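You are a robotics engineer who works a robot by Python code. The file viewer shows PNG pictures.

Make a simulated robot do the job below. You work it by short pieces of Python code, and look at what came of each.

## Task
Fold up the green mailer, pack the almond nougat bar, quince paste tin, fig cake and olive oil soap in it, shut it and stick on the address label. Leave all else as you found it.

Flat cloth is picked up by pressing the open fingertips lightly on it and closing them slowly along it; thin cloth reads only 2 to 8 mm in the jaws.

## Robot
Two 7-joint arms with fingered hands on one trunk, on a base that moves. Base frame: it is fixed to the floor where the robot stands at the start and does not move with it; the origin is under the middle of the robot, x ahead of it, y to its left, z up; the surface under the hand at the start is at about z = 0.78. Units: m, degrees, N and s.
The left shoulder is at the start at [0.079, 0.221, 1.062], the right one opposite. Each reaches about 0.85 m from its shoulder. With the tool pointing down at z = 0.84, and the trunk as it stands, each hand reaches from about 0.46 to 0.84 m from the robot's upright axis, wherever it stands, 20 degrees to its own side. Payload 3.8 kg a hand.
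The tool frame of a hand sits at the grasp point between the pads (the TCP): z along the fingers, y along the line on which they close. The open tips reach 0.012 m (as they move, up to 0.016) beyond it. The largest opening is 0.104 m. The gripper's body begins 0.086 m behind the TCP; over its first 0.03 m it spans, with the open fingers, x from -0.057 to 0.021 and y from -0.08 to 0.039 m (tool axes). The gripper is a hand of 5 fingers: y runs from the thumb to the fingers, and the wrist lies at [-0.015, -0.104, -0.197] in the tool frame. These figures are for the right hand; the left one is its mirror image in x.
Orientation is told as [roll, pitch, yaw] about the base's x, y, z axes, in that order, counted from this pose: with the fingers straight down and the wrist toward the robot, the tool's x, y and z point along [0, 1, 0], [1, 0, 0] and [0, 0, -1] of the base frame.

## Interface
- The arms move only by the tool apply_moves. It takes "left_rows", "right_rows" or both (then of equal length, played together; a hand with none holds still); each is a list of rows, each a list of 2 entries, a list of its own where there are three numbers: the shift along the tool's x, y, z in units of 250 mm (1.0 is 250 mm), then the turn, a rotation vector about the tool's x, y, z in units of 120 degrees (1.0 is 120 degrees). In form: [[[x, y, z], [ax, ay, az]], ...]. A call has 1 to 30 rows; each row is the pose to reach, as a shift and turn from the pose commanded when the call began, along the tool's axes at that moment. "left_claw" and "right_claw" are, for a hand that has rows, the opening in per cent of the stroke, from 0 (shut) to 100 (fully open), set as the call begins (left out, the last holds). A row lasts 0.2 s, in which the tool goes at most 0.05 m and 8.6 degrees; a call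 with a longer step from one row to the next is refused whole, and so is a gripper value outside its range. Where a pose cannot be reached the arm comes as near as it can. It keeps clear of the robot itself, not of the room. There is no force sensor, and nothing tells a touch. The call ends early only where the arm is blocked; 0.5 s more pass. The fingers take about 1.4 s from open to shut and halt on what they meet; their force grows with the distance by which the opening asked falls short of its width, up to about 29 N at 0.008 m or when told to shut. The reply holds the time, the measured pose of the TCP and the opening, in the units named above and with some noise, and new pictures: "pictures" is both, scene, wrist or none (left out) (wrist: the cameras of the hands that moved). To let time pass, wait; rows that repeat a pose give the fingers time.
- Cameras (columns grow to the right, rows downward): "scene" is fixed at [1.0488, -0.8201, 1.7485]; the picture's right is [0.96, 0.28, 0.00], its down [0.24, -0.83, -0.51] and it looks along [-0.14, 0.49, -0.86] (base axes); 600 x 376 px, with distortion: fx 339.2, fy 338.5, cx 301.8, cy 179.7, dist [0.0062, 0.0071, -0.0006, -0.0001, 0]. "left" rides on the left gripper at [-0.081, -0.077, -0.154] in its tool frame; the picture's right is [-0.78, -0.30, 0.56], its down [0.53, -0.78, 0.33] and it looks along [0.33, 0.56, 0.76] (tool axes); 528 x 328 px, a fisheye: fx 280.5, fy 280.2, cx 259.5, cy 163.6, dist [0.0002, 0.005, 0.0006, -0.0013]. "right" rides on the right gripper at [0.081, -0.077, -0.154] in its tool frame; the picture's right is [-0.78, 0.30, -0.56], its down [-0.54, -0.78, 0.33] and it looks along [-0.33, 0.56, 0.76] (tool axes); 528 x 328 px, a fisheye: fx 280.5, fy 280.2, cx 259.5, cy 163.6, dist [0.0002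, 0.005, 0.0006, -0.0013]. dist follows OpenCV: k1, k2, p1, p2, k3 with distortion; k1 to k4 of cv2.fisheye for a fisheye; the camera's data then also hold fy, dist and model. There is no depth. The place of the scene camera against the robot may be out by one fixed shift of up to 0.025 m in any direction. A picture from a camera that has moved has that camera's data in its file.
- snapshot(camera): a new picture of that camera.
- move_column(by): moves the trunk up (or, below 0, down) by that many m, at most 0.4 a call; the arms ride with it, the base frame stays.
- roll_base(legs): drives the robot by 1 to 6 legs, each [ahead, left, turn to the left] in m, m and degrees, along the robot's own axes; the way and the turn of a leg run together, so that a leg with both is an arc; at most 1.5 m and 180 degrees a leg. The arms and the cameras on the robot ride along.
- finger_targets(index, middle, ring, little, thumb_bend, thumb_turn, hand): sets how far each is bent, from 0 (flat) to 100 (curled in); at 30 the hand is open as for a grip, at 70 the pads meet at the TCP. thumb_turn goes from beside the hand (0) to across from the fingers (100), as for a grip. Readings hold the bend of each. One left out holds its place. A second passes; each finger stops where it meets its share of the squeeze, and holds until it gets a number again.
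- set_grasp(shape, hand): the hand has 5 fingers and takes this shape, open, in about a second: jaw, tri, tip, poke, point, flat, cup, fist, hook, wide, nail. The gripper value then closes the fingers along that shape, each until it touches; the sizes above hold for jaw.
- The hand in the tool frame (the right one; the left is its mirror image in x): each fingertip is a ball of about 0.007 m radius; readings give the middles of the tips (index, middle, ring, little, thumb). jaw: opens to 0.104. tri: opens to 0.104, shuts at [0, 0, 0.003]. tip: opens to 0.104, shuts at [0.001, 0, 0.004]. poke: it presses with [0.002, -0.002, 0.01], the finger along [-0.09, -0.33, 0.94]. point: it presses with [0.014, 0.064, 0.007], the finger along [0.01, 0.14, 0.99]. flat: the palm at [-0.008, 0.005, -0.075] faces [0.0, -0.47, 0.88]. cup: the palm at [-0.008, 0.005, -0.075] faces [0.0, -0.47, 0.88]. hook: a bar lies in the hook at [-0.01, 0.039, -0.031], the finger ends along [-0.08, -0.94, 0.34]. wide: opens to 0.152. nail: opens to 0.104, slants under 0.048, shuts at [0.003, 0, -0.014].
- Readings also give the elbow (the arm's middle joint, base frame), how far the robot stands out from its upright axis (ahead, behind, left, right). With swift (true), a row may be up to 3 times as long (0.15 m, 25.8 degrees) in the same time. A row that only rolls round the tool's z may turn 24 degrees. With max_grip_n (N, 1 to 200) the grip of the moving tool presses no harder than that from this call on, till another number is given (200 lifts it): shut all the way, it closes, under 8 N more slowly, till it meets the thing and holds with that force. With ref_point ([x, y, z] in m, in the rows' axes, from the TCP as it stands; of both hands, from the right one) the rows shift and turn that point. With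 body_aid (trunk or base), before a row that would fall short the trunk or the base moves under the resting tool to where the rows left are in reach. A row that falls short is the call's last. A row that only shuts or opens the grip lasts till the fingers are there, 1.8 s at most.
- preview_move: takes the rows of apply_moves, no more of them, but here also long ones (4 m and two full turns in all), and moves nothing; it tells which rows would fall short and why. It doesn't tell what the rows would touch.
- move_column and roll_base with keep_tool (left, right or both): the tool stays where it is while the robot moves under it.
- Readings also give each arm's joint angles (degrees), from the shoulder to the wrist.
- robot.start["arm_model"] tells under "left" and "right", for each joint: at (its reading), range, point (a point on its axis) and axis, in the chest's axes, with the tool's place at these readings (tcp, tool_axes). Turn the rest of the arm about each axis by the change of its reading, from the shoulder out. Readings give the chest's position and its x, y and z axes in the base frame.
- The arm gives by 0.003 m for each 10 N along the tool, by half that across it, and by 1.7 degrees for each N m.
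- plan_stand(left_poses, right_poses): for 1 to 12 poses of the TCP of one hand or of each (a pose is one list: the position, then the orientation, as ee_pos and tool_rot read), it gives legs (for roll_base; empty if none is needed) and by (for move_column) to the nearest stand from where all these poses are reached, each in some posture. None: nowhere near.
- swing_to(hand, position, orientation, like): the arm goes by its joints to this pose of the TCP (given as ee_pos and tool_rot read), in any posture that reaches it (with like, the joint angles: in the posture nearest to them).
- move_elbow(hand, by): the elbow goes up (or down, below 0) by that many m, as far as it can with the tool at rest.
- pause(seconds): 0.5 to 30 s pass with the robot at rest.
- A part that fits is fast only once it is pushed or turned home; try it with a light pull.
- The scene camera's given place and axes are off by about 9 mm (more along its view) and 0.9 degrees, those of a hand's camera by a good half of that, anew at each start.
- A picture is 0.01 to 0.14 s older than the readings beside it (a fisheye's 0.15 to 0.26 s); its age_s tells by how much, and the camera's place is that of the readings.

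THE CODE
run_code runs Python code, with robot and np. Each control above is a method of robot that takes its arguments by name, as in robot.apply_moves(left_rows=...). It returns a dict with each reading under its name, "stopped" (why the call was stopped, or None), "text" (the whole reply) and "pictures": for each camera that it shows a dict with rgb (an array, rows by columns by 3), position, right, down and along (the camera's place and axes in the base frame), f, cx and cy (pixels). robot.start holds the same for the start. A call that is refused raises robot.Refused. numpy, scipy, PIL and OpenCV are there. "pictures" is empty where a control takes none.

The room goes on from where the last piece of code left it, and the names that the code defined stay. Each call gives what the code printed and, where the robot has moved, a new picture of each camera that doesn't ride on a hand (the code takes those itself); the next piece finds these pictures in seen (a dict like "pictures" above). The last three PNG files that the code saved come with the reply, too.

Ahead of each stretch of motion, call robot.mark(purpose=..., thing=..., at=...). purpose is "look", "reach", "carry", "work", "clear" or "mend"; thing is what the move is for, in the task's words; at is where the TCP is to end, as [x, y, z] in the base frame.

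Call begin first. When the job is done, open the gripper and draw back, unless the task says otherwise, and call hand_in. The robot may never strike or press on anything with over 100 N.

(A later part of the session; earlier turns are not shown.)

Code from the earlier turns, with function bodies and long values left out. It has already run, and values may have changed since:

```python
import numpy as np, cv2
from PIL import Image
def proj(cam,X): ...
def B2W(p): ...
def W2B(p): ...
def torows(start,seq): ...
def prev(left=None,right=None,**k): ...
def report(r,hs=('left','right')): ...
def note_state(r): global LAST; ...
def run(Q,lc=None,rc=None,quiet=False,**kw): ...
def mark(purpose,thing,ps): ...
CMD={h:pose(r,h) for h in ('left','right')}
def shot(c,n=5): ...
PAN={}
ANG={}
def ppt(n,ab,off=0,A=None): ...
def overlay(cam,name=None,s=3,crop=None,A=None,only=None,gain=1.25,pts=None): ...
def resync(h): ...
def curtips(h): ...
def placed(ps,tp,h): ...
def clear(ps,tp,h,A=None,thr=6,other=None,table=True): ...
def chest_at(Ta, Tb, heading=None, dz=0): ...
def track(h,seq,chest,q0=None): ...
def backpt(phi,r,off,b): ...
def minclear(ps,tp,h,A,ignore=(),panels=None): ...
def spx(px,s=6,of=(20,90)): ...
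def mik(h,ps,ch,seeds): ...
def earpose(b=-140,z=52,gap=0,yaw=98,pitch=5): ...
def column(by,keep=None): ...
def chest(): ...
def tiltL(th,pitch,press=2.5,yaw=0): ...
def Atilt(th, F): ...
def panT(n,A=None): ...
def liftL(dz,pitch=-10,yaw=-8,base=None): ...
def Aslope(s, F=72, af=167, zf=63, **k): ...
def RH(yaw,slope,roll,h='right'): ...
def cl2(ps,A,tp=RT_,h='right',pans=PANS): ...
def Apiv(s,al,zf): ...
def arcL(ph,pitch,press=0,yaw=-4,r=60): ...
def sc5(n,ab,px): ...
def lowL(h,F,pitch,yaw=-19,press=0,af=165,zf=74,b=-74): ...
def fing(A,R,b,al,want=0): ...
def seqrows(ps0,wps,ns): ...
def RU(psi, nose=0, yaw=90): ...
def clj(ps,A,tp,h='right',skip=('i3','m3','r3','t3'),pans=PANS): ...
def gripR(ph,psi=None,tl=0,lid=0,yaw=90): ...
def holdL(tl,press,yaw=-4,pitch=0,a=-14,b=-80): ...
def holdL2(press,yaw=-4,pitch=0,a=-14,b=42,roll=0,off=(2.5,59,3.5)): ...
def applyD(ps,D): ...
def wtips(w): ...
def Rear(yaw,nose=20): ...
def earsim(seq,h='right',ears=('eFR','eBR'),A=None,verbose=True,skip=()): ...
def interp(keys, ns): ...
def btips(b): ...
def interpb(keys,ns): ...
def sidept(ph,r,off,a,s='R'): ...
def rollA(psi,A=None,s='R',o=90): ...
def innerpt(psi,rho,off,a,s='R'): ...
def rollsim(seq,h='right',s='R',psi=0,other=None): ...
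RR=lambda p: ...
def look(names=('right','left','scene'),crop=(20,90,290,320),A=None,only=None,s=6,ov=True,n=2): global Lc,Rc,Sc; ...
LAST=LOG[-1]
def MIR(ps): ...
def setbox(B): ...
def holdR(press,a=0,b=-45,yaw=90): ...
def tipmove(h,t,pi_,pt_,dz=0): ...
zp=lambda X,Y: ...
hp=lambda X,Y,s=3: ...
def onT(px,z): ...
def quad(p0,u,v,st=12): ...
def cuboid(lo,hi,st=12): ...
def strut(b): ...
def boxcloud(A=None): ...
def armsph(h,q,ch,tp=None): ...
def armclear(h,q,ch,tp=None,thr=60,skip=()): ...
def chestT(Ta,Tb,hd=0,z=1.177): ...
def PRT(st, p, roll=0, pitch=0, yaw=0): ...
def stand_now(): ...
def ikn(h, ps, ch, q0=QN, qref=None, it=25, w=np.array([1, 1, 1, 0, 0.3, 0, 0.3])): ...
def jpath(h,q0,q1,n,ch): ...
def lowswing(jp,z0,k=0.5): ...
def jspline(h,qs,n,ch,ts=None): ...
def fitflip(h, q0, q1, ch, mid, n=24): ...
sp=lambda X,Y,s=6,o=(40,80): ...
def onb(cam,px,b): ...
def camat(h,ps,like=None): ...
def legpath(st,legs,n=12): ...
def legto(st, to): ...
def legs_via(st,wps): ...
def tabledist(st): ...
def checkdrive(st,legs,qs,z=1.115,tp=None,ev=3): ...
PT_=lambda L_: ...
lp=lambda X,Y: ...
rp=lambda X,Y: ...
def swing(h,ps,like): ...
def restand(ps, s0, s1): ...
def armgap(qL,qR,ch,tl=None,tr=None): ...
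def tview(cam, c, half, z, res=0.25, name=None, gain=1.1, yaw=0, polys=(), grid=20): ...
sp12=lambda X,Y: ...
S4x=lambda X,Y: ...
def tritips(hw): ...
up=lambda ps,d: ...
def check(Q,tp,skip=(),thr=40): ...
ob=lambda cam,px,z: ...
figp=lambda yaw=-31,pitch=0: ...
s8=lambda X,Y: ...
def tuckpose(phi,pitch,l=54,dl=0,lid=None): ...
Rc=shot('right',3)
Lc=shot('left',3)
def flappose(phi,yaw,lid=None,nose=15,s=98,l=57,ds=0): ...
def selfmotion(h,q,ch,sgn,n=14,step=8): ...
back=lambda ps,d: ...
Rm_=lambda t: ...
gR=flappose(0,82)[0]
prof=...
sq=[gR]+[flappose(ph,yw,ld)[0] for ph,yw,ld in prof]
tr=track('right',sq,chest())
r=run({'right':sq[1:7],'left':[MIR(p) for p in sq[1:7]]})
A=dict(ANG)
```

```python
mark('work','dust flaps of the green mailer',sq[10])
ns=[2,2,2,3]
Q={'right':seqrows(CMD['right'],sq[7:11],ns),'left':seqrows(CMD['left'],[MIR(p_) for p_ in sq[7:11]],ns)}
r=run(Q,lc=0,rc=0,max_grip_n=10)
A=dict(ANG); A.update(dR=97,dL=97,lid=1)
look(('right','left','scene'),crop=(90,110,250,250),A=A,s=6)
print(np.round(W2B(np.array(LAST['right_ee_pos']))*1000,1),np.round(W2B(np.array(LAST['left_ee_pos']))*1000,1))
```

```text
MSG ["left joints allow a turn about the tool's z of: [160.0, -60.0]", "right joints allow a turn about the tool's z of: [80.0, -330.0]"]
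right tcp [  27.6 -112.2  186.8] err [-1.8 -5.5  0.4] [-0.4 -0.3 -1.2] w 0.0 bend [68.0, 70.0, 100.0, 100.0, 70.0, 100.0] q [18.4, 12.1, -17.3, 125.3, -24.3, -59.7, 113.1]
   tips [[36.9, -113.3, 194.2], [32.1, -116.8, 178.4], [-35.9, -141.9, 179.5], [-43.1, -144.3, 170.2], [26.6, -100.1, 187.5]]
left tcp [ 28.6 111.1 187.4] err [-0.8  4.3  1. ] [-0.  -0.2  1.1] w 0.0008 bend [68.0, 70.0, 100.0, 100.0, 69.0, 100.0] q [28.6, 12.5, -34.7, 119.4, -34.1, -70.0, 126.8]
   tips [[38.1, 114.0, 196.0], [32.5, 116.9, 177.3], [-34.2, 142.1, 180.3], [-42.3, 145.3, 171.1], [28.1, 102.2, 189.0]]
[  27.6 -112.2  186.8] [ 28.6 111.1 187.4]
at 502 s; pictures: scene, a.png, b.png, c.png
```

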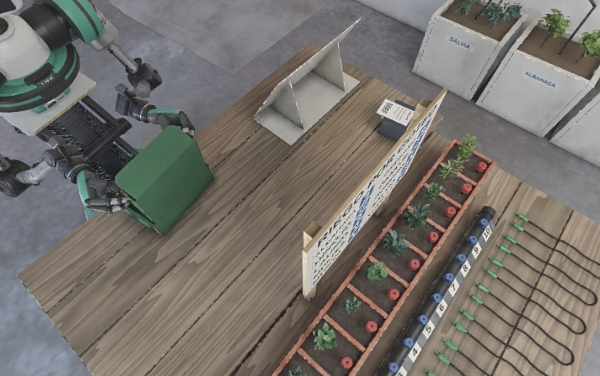

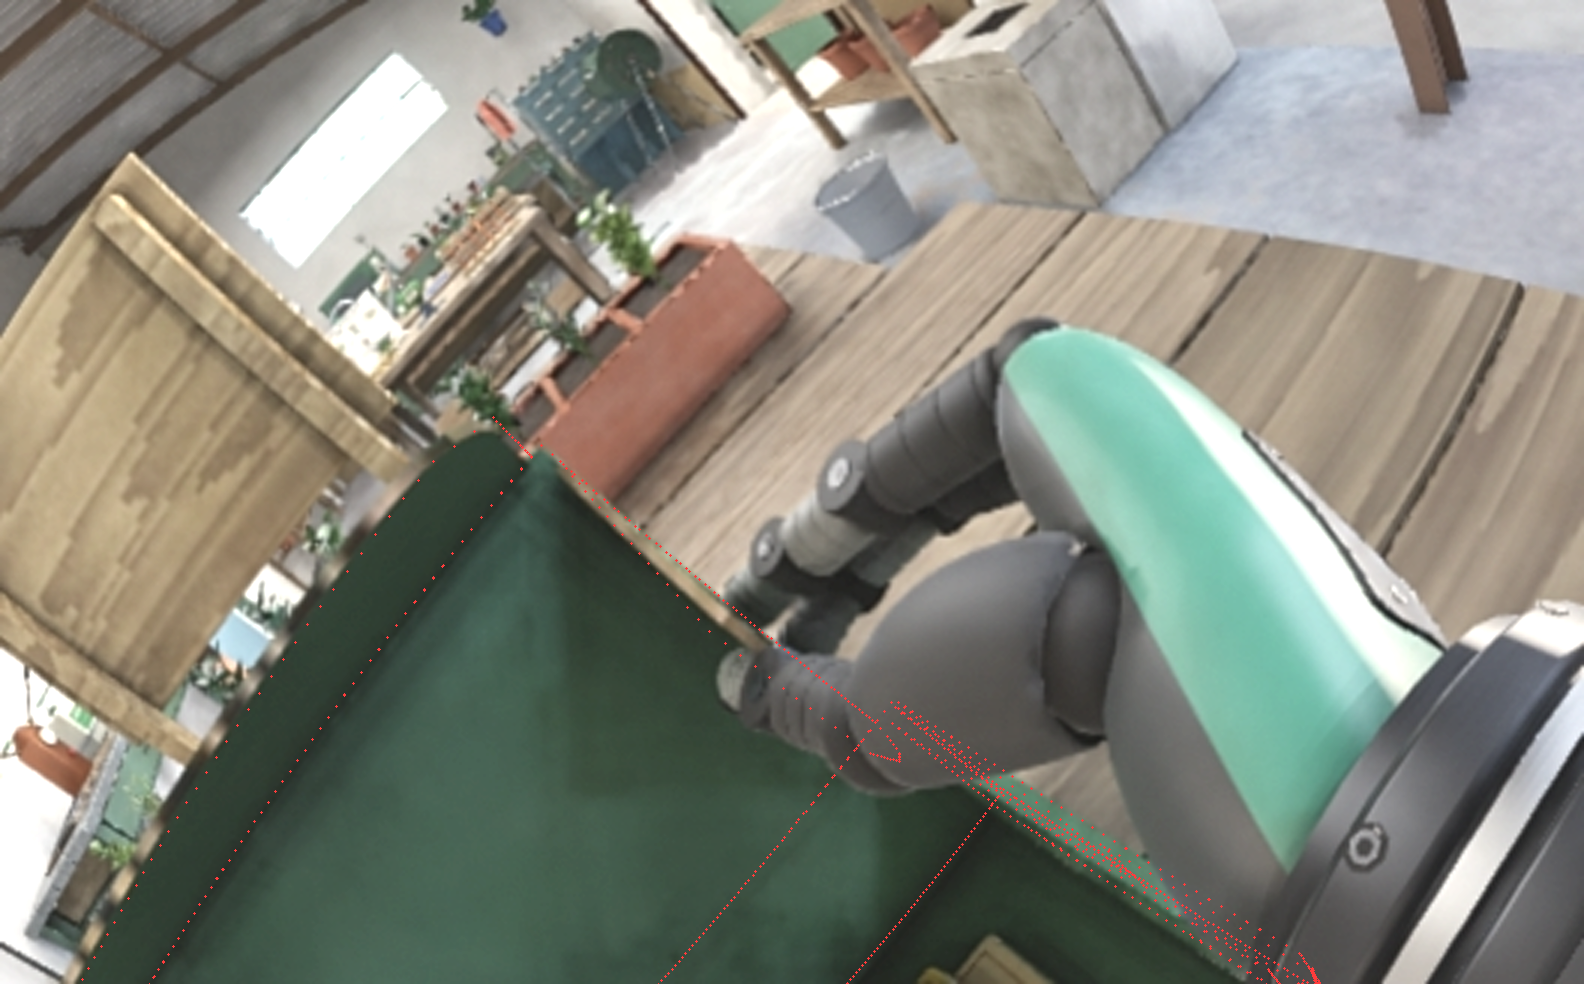

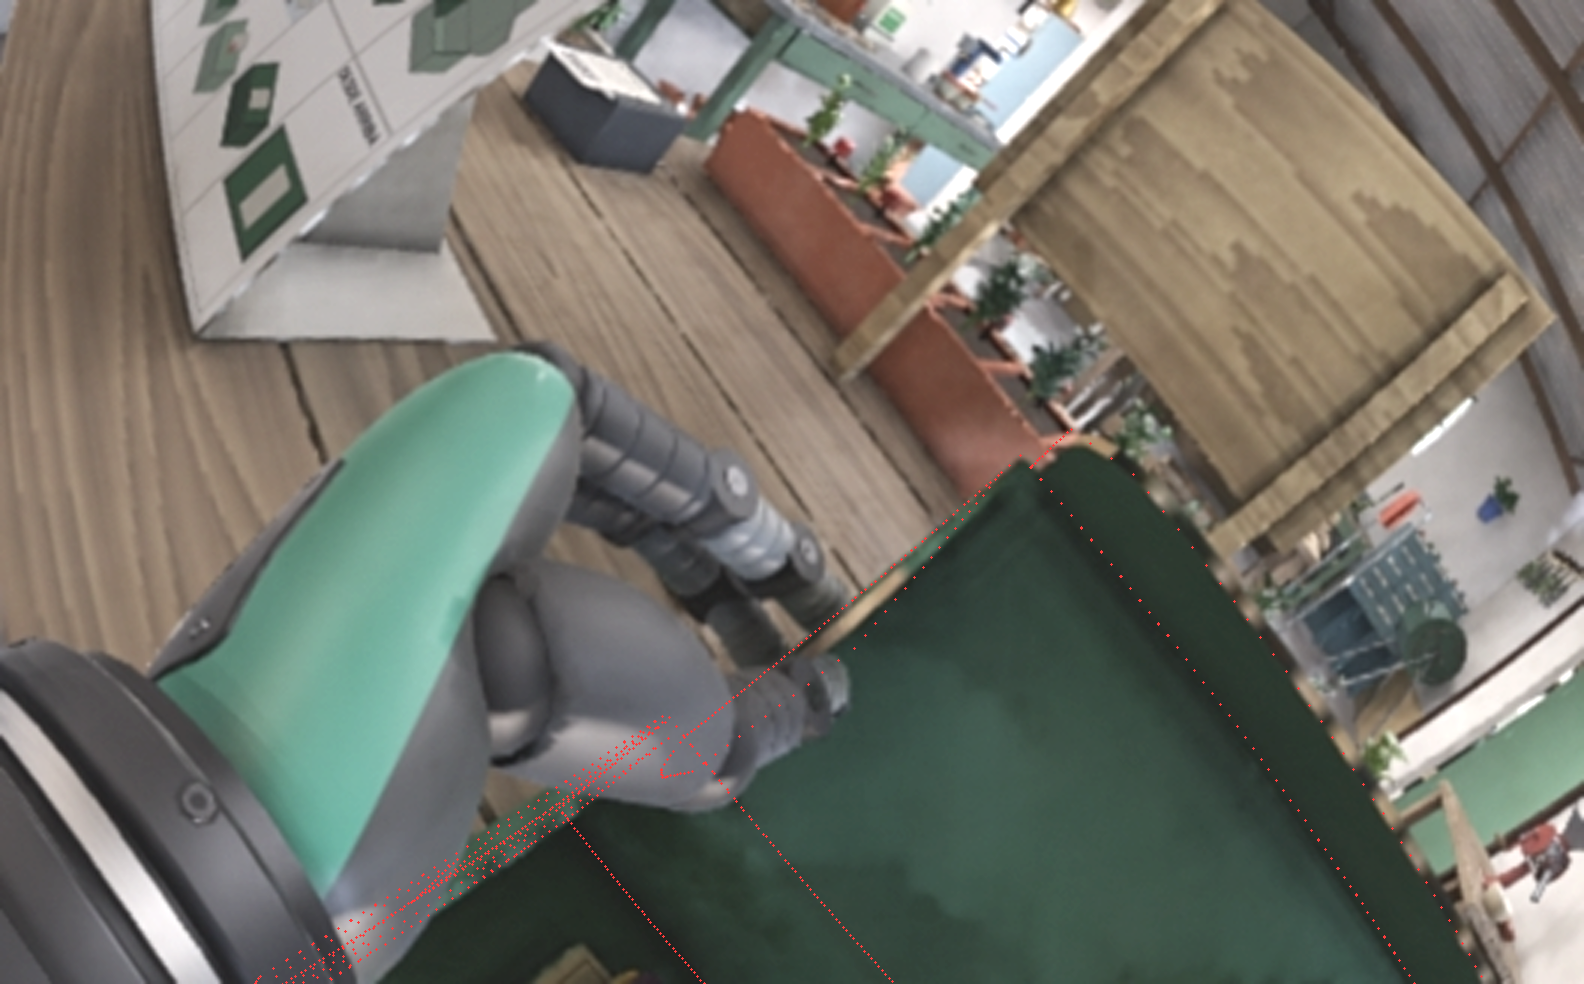

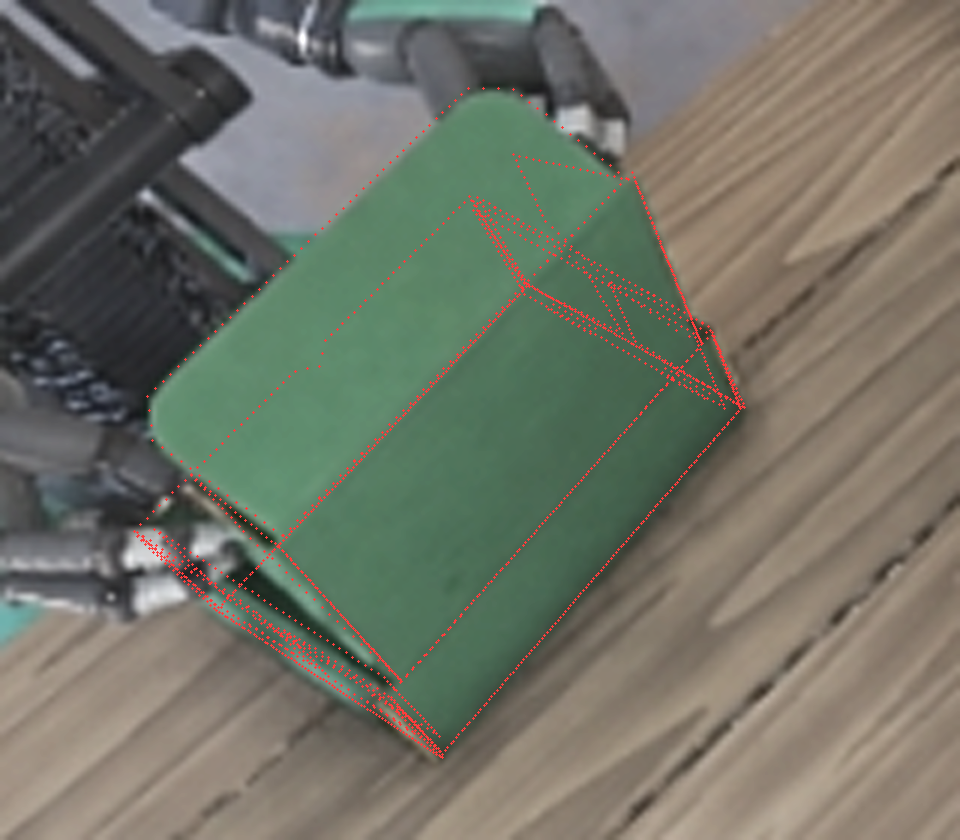

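```python
for k_,v_ in PAN.items(): print(k_, v_ if k_ in ('dR','lid','tuck','F','B') else '')
for lid_ in (0,8,16,24,32,40,48,56):
    A=dict(ANG); A.update(dR=96,dL=96,lid=lid_)
    poly=PAN['dR']['poly'] if isinstance(PAN['dR'],dict) else None
    print(lid_, [np.round(W2B(ppt('dR',ab_,0,A))*1000,0).tolist() for ab_ in poly])
```

```text
base 
F ('base', (-79.5, 0), (0, 1, 0), array([[ -79.5, -121. ,    1.8],
       [-163. , -121. ,    1.8],
       [-163. ,  -11. ,    1.8],
       [-153. ,    0. ,    1.8],
       [-163. ,   11. ,    1.8],
       [-163. ,  121. ,    1.8],
       [ -79.5,  121. ,    1.8]]))
B ('base', (79.5, 0), (0, -1, 0), array([[  79.5, -121. ,    1.8],
       [ 163. , -121. ,    1.8],
       [ 163. ,  121. ,    1.8],
       [  79.5,  121. ,    1.8]]))
lid ('B', (163, 0), (0, -1, 0), array([[ 163. , -112. ,    1.8],
       [ 317. , -112. ,    1.8],
       [ 317. ,  112. ,    1.8],
       [ 163. ,  112. ,    1.8]]))
tuck ('lid', (317, 0), (0, -1, 0), array([[ 317. , -108. ,    1.8],
       [ 380. , -108. ,    1.8],
       [ 394. ,  -95. ,    1.8],
       [ 394. ,   95. ,    1.8],
       [ 380. ,  108. ,    1.8],
       [ 317. ,  108. ,    1.8]]))
eFL 
eBL 
dL 
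oL 
sL 
iL 
slot0L 
slot1L 
eFR 
eBR 
dR ('lid', (0, -112), (-1, 0, 0), array([[ 165. , -112. ,    1.8],
       [ 168. , -126. ,    1.8],
       [ 178. , -145. ,    1.8],
       [ 195. , -163. ,    1.8],
       [ 230. , -187. ,    1.8],
       [ 286. , -187. ,    1.8],
       [ 310. , -112. ,    1.8]]))
oR 
sR 
iR 
slot0R 
slot1R 
Traceback (most recent call last):
  File "code249", line 5, in <module>
    print(lid_, [np.round(W2B(ppt('dR',ab_,0,A))*1000,0).tolist() for ab_ in poly])
                                                                             ^^^^
TypeError: 'NoneType' object is not iterable
at 502 s; pictures: none, as the robot has not moved
```

```python
poly=PAN['dR'][3]
for lid_ in (0,8,16,24,32,40,48,56,64,72):
    A=dict(ANG); A.update(dR=96,dL=96,lid=lid_)
    print(lid_, [np.round(W2B(ppt('dR',ab_[:2],0,A))*1000,0).tolist() for ab_ in poly], 'tucktip',np.round(W2B(ppt('tuck',(394,0),0,A))*1000,0))
```

```text
0 [[109054.0, -87463.0, 86360.0], [95401.0, -89412.0, 90205.0], [77221.0, -91968.0, 101340.0], [60444.0, -94277.0, 119401.0], [38805.0, -97170.0, 155793.0], [42119.0, -96331.0, 211688.0], [117635.0, -85290.0, 231090.0]] tucktip [ 24339.   6615. 273631.]
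8 [[108784.0, -87532.0, 86358.0], [94741.0, -89579.0, 88256.0], [75232.0, -92472.0, 96743.0], [56177.0, -95358.0, 112286.0], [29832.0, -99443.0, 145305.0], [25573.0, -100522.0, 201133.0], [97755.0, -90325.0, 230911.0]] tucktip [  -640.    288. 263592.]
16 [[108516.0, -87599.0, 86317.0], [94350.0, -89678.0, 86232.0], [73881.0, -92814.0, 91905.0], [52910.0, -96185.0, 104627.0], [22362.0, -101336.0, 133632.0], [10612.0, -104312.0, 188304.0], [78093.0, -95306.0, 227879.0]] tucktip [-24021.  -5634. 250065.]
24 [[108257.0, -87665.0, 86237.0], [94237.0, -89707.0, 84171.0], [73197.0, -92988.0, 86921.0], [50709.0, -96743.0, 96575.0], [16539.0, -102811.0, 120999.0], [-2473.0, -107626.0, 173453.0], [59031.0, -100134.0, 222055.0]] tucktip [-45350. -11037. 233312.]
32 [[108011.0, -87727.0, 86122.0], [94402.0, -89665.0, 82114.0], [73191.0, -92989.0, 81886.0], [49616.0, -97020.0, 88284.0], [12477.0, -103839.0, 107654.0], [-13426.0, -110401.0, 156868.0], [40941.0, -104717.0, 213550.0]] tucktip [-64211. -15815. 213660.]
40 [[107783.0, -87785.0, 85972.0], [94844.0, -89553.0, 80101.0], [73865.0, -92818.0, 76900.0], [49651.0, -97011.0, 79918.0], [10254.0, -104402.0, 93855.0], [-22036.0, -112582.0, 138871.0], [24174.0, -108964.0, 202531.0]] tucktip [-80237. -19874. 191492.]
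48 [[107577.0, -87837.0, 85790.0], [95552.0, -89374.0, 78171.0], [75205.0, -92479.0, 72059.0], [50815.0, -96716.0, 71637.0], [9916.0, -104488.0, 79872.0], [-28134.0, -114126.0, 119814.0], [9057.0, -112793.0, 189212.0]] tucktip [-93117. -23137. 167239.]
56 [[107398.0, -87883.0, 85581.0], [96515.0, -89130.0, 76362.0], [77185.0, -91977.0, 67458.0], [53085.0, -96141.0, 63605.0], [11467.0, -104095.0, 65975.0], [-31601.0, -115004.0, 100066.0], [-4117.0, -116130.0, 173852.0]] tucktip [-102599.  -25538.  141372.]
64 [[107248.0, -87921.0, 85349.0], [97712.0, -88827.0, 74708.0], [79767.0, -91323.0, 63186.0], [56417.0, -95297.0, 55977.0], [14877.0, -103231.0, 52437.0], [-32370.0, -115199.0, 80013.0], [-15089.0, -118909.0, 156750.0]] tucktip [-108499.  -27033.  114396.]
72 [[107132.0, -87950.0, 85097.0], [99120.0, -88470.0, 73242.0], [82900.0, -90530.0, 59326.0], [60745.0, -94201.0, 48901.0], [20081.0, -101913.0, 39520.0], [-30427.0, -114707.0, 60045.0], [-23648.0, -121077.0, 138240.0]] tucktip [-110702.  -27591.   86835.]
at 502 s; pictures: none, as the robot has not moved
```

```python
np.set_printoptions(suppress=True)
for lid_ in (0,8,16,24,32,40,48,56,64,72):
    A=dict(ANG); A.update(dR=96,dL=96,lid=lid_)
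    print(lid_, [np.round(ppt('dR',ab_[:2],0,A),0).tolist() for ab_ in poly], 'tucktip',np.round(ppt('tuck',(394,0),0,A),0))
```

```text
0 [[85.0, -112.0, 87.0], [71.0, -111.0, 91.0], [53.0, -109.0, 102.0], [36.0, -107.0, 120.0], [14.0, -104.0, 157.0], [18.0, -104.0, 212.0], [94.0, -112.0, 232.0]] tucktip [ 26.   0. 274.]
8 [[84.0, -112.0, 87.0], [70.0, -111.0, 89.0], [51.0, -109.0, 98.0], [32.0, -107.0, 113.0], [5.0, -104.0, 146.0], [1.0, -104.0, 202.0], [73.0, -112.0, 232.0]] tucktip [ -0.   0. 264.]
16 [[84.0, -112.0, 87.0], [70.0, -111.0, 87.0], [49.0, -109.0, 93.0], [28.0, -107.0, 105.0], [-3.0, -104.0, 134.0], [-15.0, -104.0, 189.0], [53.0, -112.0, 229.0]] tucktip [-24.   0. 251.]
24 [[84.0, -112.0, 87.0], [70.0, -111.0, 85.0], [49.0, -109.0, 88.0], [26.0, -107.0, 97.0], [-9.0, -104.0, 122.0], [-28.0, -104.0, 174.0], [33.0, -112.0, 223.0]] tucktip [-46.   0. 234.]
32 [[84.0, -112.0, 87.0], [70.0, -111.0, 83.0], [49.0, -109.0, 83.0], [25.0, -107.0, 89.0], [-13.0, -104.0, 108.0], [-40.0, -104.0, 158.0], [14.0, -112.0, 214.0]] tucktip [-66.   0. 214.]
40 [[83.0, -112.0, 87.0], [70.0, -111.0, 81.0], [49.0, -109.0, 78.0], [25.0, -107.0, 81.0], [-15.0, -104.0, 95.0], [-49.0, -104.0, 140.0], [-3.0, -112.0, 203.0]] tucktip [-82.   0. 192.]
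48 [[83.0, -112.0, 87.0], [71.0, -111.0, 79.0], [51.0, -109.0, 73.0], [26.0, -107.0, 72.0], [-16.0, -104.0, 81.0], [-55.0, -104.0, 121.0], [-18.0, -112.0, 190.0]] tucktip [-95.   0. 168.]
56 [[83.0, -112.0, 86.0], [72.0, -111.0, 77.0], [53.0, -109.0, 68.0], [28.0, -107.0, 64.0], [-14.0, -104.0, 67.0], [-58.0, -104.0, 101.0], [-32.0, -112.0, 175.0]] tucktip [-105.    0.  142.]
64 [[83.0, -112.0, 86.0], [73.0, -111.0, 75.0], [55.0, -109.0, 64.0], [32.0, -107.0, 57.0], [-10.0, -104.0, 53.0], [-59.0, -104.0, 81.0], [-43.0, -112.0, 158.0]] tucktip [-111.    0.  115.]
72 [[83.0, -112.0, 86.0], [75.0, -111.0, 74.0], [59.0, -109.0, 60.0], [36.0, -107.0, 50.0], [-5.0, -104.0, 40.0], [-57.0, -104.0, 61.0], [-52.0, -112.0, 139.0]] tucktip [-114.    0.   88.]
at 502 s; pictures: none, as the robot has not moved
```

```python
prof2=[(103,30,5),(103,30,12),(103,30,19),(103,30,26),(102,30,33),(101,30,40),(100,30,46)]
sq2=[]
tpR=np.array(LAST['right_fingertips'])*1000
print(tpR)
for (ph_,yw_,ld_) in prof2:
    ps_,A_=flappose(ph_,yw_,ld_,ds=-1.5)
    sq2.append(ps_)
    print(ph_,ld_,np.round(W2B(ps_[0])*1000,1), clear(ps_,curtips('right') if False else tritips(6),'right',A_,thr=10))
```

```text
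[[  8.5   6.1   5.2]
 [ -8.3   6.7   3.5]
 [-25.5  -4.1 -66.1]
 [-36.4  -5.6 -70.9]
 [  1.5 -10.5   4.3]]
103 5 [  23.6 -100.9  181.1] {'i3-dR': -6, 't2-dR': -3, 'm3-dR': -3, 't3-dR': -9}
103 12 [  12.5 -100.9  173.3] {'i3-dR': -7, 't2-dR': -4, 'm3-dR': -3, 't3-dR': -9}
103 19 [   2.4 -100.9  164.2] {'i3-dR': -7, 't2-dR': -5, 'm3-dR': -3, 't3-dR': -10}
103 26 [  -6.6 -100.9  154. ] {'i3-dR': -7, 't2-dR': -6, 'm3-dR': -3, 't3-dR': -10}
102 33 [ -14.4 -101.8  142.6] {'i3-dR': -7, 't2-dR': -7, 'm3-dR': -2, 't3-dR': -9}
101 40 [ -20.7 -102.8  130.3] {'l2-eFR': 10, 'i3-dR': -7, 't2-dR': -8, 'm3-dR': -2, 't3-dR': -9, 'l2-oR': 6, 'l1-oR': 8, 'l3-oR': 9, 'l2-sR': 6, 'l1-sR': 8, 'l3-sR': 8, 'l2-iR': 8, 'l3-iR': 8}
100 46 [ -24.9 -103.8  119.3] {'l2-F': 3, 'l3-F': 3, 'l2-eFR': 1, 'l3-eFR': 1, 'l1-eFR': 6, 'r2-eFR': 8, 'i3-dR': -7, 't2-dR': -8, 'm3-dR': -2, 't3-dR': -8, 'l2-oR': -3, 'r1-oR': 7, 'r2-oR': 5, 'l1-oR': 3, 'l3-oR': -2, 'l2-sR': -3, 'r1-sR': 7, 'r3-sR': 8, 'r2-sR': 5, 'l1-sR': 3, 'l3-sR': -3, 'l2-iR': -2, 'r3-iR': 8, 'l3-iR': -2, 'r2-iR': 7}
at 502 s; pictures: none, as the robot has not moved
```

```python
sq2=sq2[:6]
ns=[2,2,2,2,2,3]
Q={'right':seqrows(CMD['right'],sq2,ns),'left':seqrows(CMD['left'],[MIR(p_) for p_ in sq2],ns)}
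print(prev(Q))
mark('work','lid of the green mailer',sq2[-1])
r=run(Q)
A=dict(ANG); A.update(dR=97,dL=97,lid=40)
look(('right','left','scene'),crop=(90,110,250,250),A=A,s=6)
```

```text
Traceback (most recent call last):
  File "code15", line 33, in prev
    Q=plan(left,right,**k);n=len(next(iter(Q.values())))
  File "code15", line 26, in plan
    n=max(len(densify(CMD[h],w,step,ang,smooth=smooth)) for h,w in W.items())
  File "code15", line 26, in <genexpr>
    n=max(len(densify(CMD[h],w,step,ang,smooth=smooth)) for h,w in W.items())
              ~~~~~~~^^^^^^^^^^^^^^^^^^^^^^^^^^^^^^^^^
  File "code15", line 11, in densify
    ps=[start[0]]+[w[0] for w in wps];Rs=Rot.from_matrix([start[1]]+[w[1] for w in wps])
                                         ~~~~~~~~~~~~~~~^^^^^^^^^^^^^^^^^^^^^^^^^^^^^^^^
ValueError: setting an array element with a sequence. The requested array has an inhomogeneous shape after 1 dimensions. The detected shape was (3,) + inhomogeneous part.
at 502 s; pictures: none, as the robot has not moved
```

```python
pv=robot.preview_move(left_rows=torows(CMD['left'],Q['left']),right_rows=torows(CMD['right'],Q['right']))
print(pv['text'][:600])
```

```text
every row is in reach
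left fingertips at the last pose, as now bent (base frame): [[0.496, -0.332, 0.919], [0.49, -0.328, 0.901], [0.433, -0.286, 0.904], [0.426, -0.281, 0.894], [0.482, -0.34, 0.912]]
right fingertips at the last pose, as now bent (base frame): [[0.442, -0.536, 0.917], [0.437, -0.537, 0.902], [0.366, -0.547, 0.903], [0.357, -0.548, 0.893], [0.435, -0.52, 0.912]]
at 502 s; pictures: scene
```

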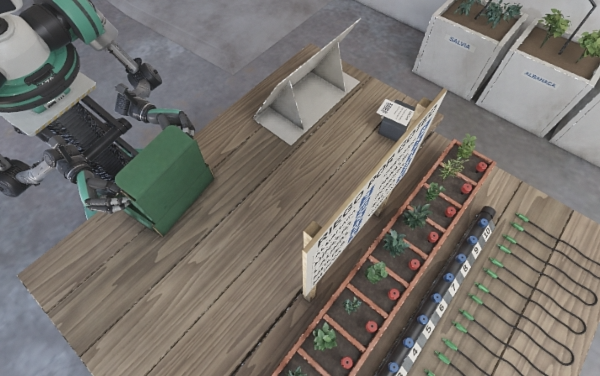

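```python
mark('work','lid of the green mailer',sq2[-1])
r=run(Q)
A=dict(ANG); A.update(dR=97,dL=97,lid=40)
look(('right','left','scene'),crop=(90,110,250,250),A=A,s=6)
```

```text
MSG ["left joints allow a turn about the tool's z of: [210.0, -60.0]", "right joints allow a turn about the tool's z of: [60.0, -140.0]"]
right tcp [ -23.1 -107.   133.1] err [-2.4 -4.2  2.8] [ 0.  -1.  -0.8] w 0.0 bend [66.0, 70.0, 100.0, 100.0, 68.0, 100.0] q [3.2, 12.9, -18.2, 130.1, -33.6, -51.2, 120.1]
   tips [[-12.2, -109.8, 142.6], [-18.6, -112.3, 124.8], [-86.5, -137.8, 125.1], [-93.6, -140.1, 115.7], [-26.3, -95.2, 133.2]]
left tcp [-21.9 106.8 135.5] err [-1.2  4.   5.2] [-0.2 -0.7  0.8] w 0.0001 bend [67.0, 70.0, 100.0, 100.0, 69.0, 100.0] q [17.2, 16.4, -38.8, 123.9, -43.8, -66.9, 134.9]
   tips [[-11.8, 110.4, 142.7], [-16.5, 111.5, 126.1], [-84.7, 137.3, 127.7], [-92.7, 140.5, 118.4], [-24.5, 95.5, 134.8]]
at 505 s; pictures: scene, a.png, b.png, c.png
```

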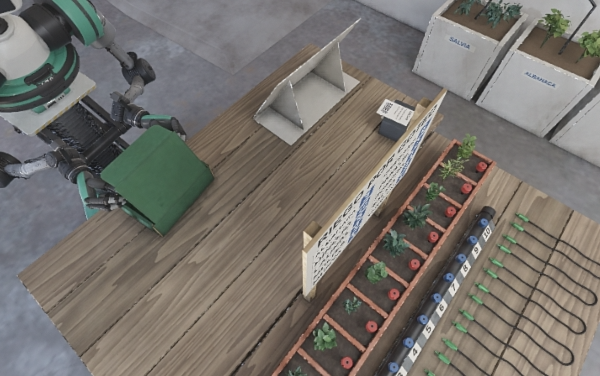

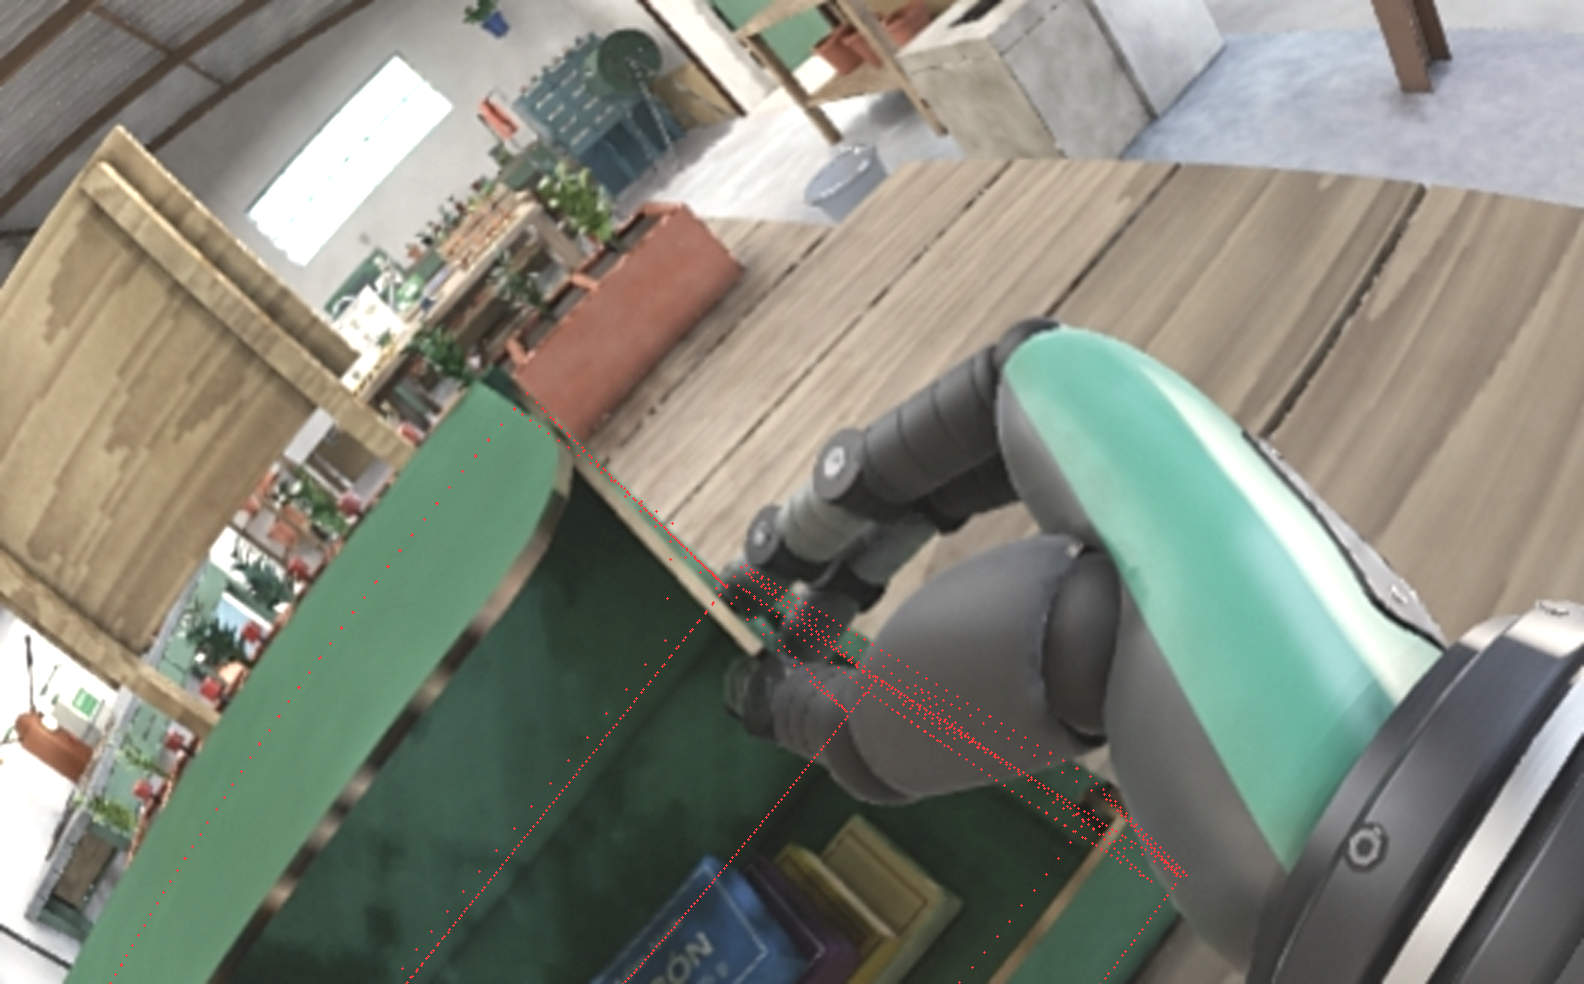

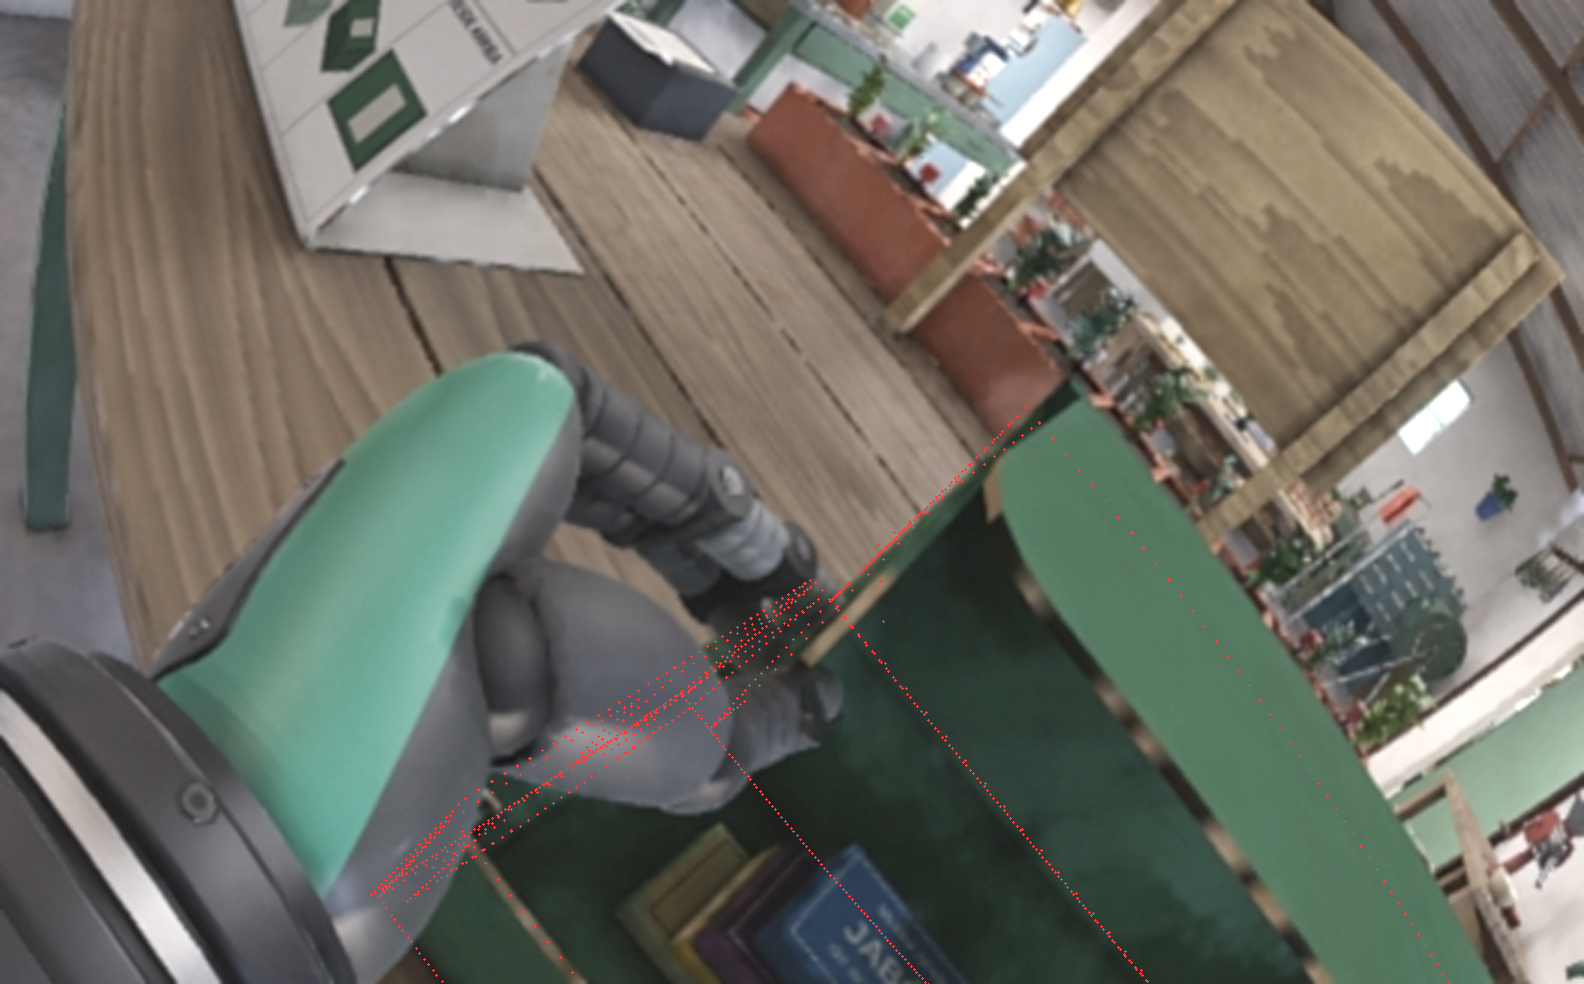

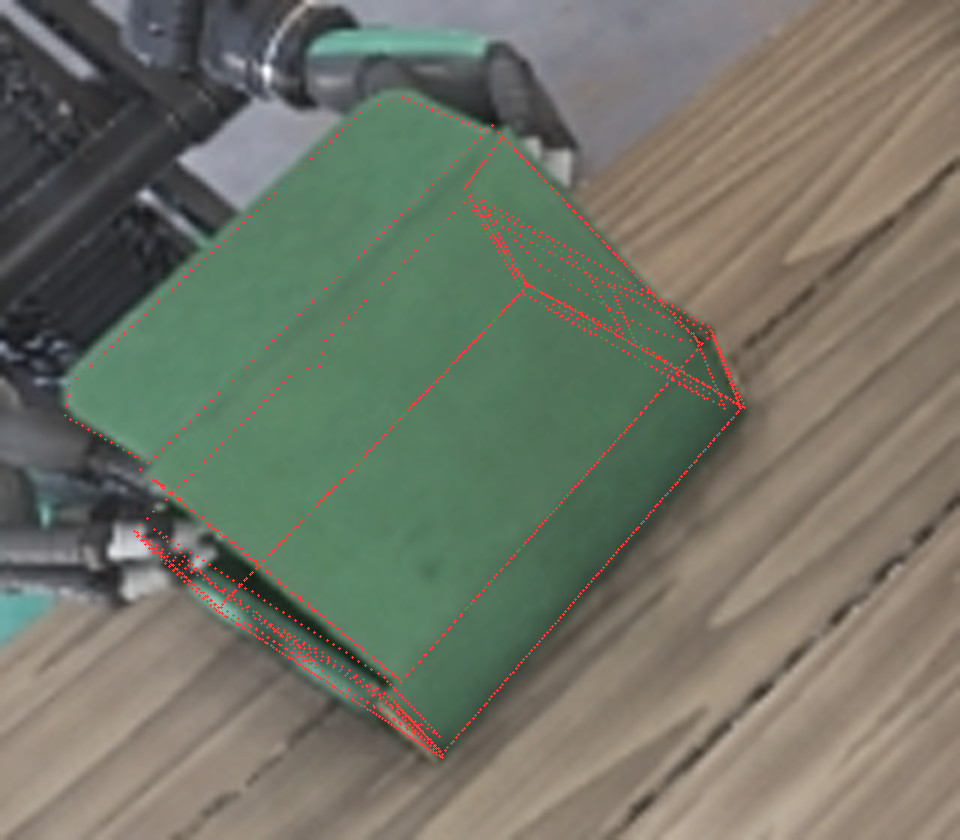

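```python
Sc=shot('scene',6)
def cropsave(cam,box,s,name,gain=1.0):
    im=np.clip(np.asarray(cam['rgb'],float)*gain,0,255).astype(np.uint8)
    x0,y0,x1,y1=box
    c_=cv2.resize(im[y0:y1,x0:x1],None,fx=s,fy=s,interpolation=cv2.INTER_CUBIC)
    Image.fromarray(c_).save(name)
cropsave(Sc,(95,175,185,245),14,'a.png',1.3)
obs=[(Rc,'tuck',(317,-108),(480,380)),(Lc,'tuck',(317,108),(1082,400))]
for ld_ in (34,35,36,37,38):
  for B_ in (86.5,88.5):
    A=dict(ANG); A.update(dR=97,dL=97,lid=ld_,B=B_)
    print(ld_,B_,[np.round(proj(c_,B2W(ppt('tuck',ab_,0,A)/1000))*3+1,0) for c_,ab_ in ((Rc,(317,-108)),(Lc,(317,108)),(Rc,(394,-95)),(Lc,(394,95)))])
A=dict(ANG); A.update(dR=98,dL=98,lid=36)
overlay(Rc,'b.png',6,(120,100,420,328),A,None,1.5)
overlay(Lc,'c.png',6,(110,100,410,328),A,None,1.5)
```

```text
34 86.5 [array([[472., 374.]]), array([[1081.,  387.]]), array([[545., 540.]]), array([[1006.,  561.]])]
34 88.5 [array([[487., 386.]]), array([[1066.,  399.]]), array([[589., 579.]]), array([[961., 601.]])]
35 86.5 [array([[479., 379.]]), array([[1074.,  392.]]), array([[564., 557.]]), array([[987., 578.]])]
35 88.5 [array([[494., 391.]]), array([[1059.,  405.]]), array([[610., 596.]]), array([[941., 619.]])]
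36 86.5 [array([[485., 385.]]), array([[1068.,  398.]]), array([[584., 573.]]), array([[967., 595.]])]
36 88.5 [array([[501., 397.]]), array([[1052.,  411.]]), array([[630., 613.]]), array([[920., 637.]])]
37 86.5 [array([[492., 390.]]), array([[1061.,  404.]]), array([[603., 590.]]), array([[947., 612.]])]
37 88.5 [array([[509., 403.]]), array([[1044.,  417.]]), array([[652., 631.]]), array([[899., 654.]])]
38 86.5 [array([[499., 396.]]), array([[1054.,  410.]]), array([[624., 606.]]), array([[927., 629.]])]
38 88.5 [array([[517., 409.]]), array([[1036.,  424.]]), array([[673., 648.]]), array([[877., 672.]])]
at 505 s; pictures: a.png, b.png, c.png
```

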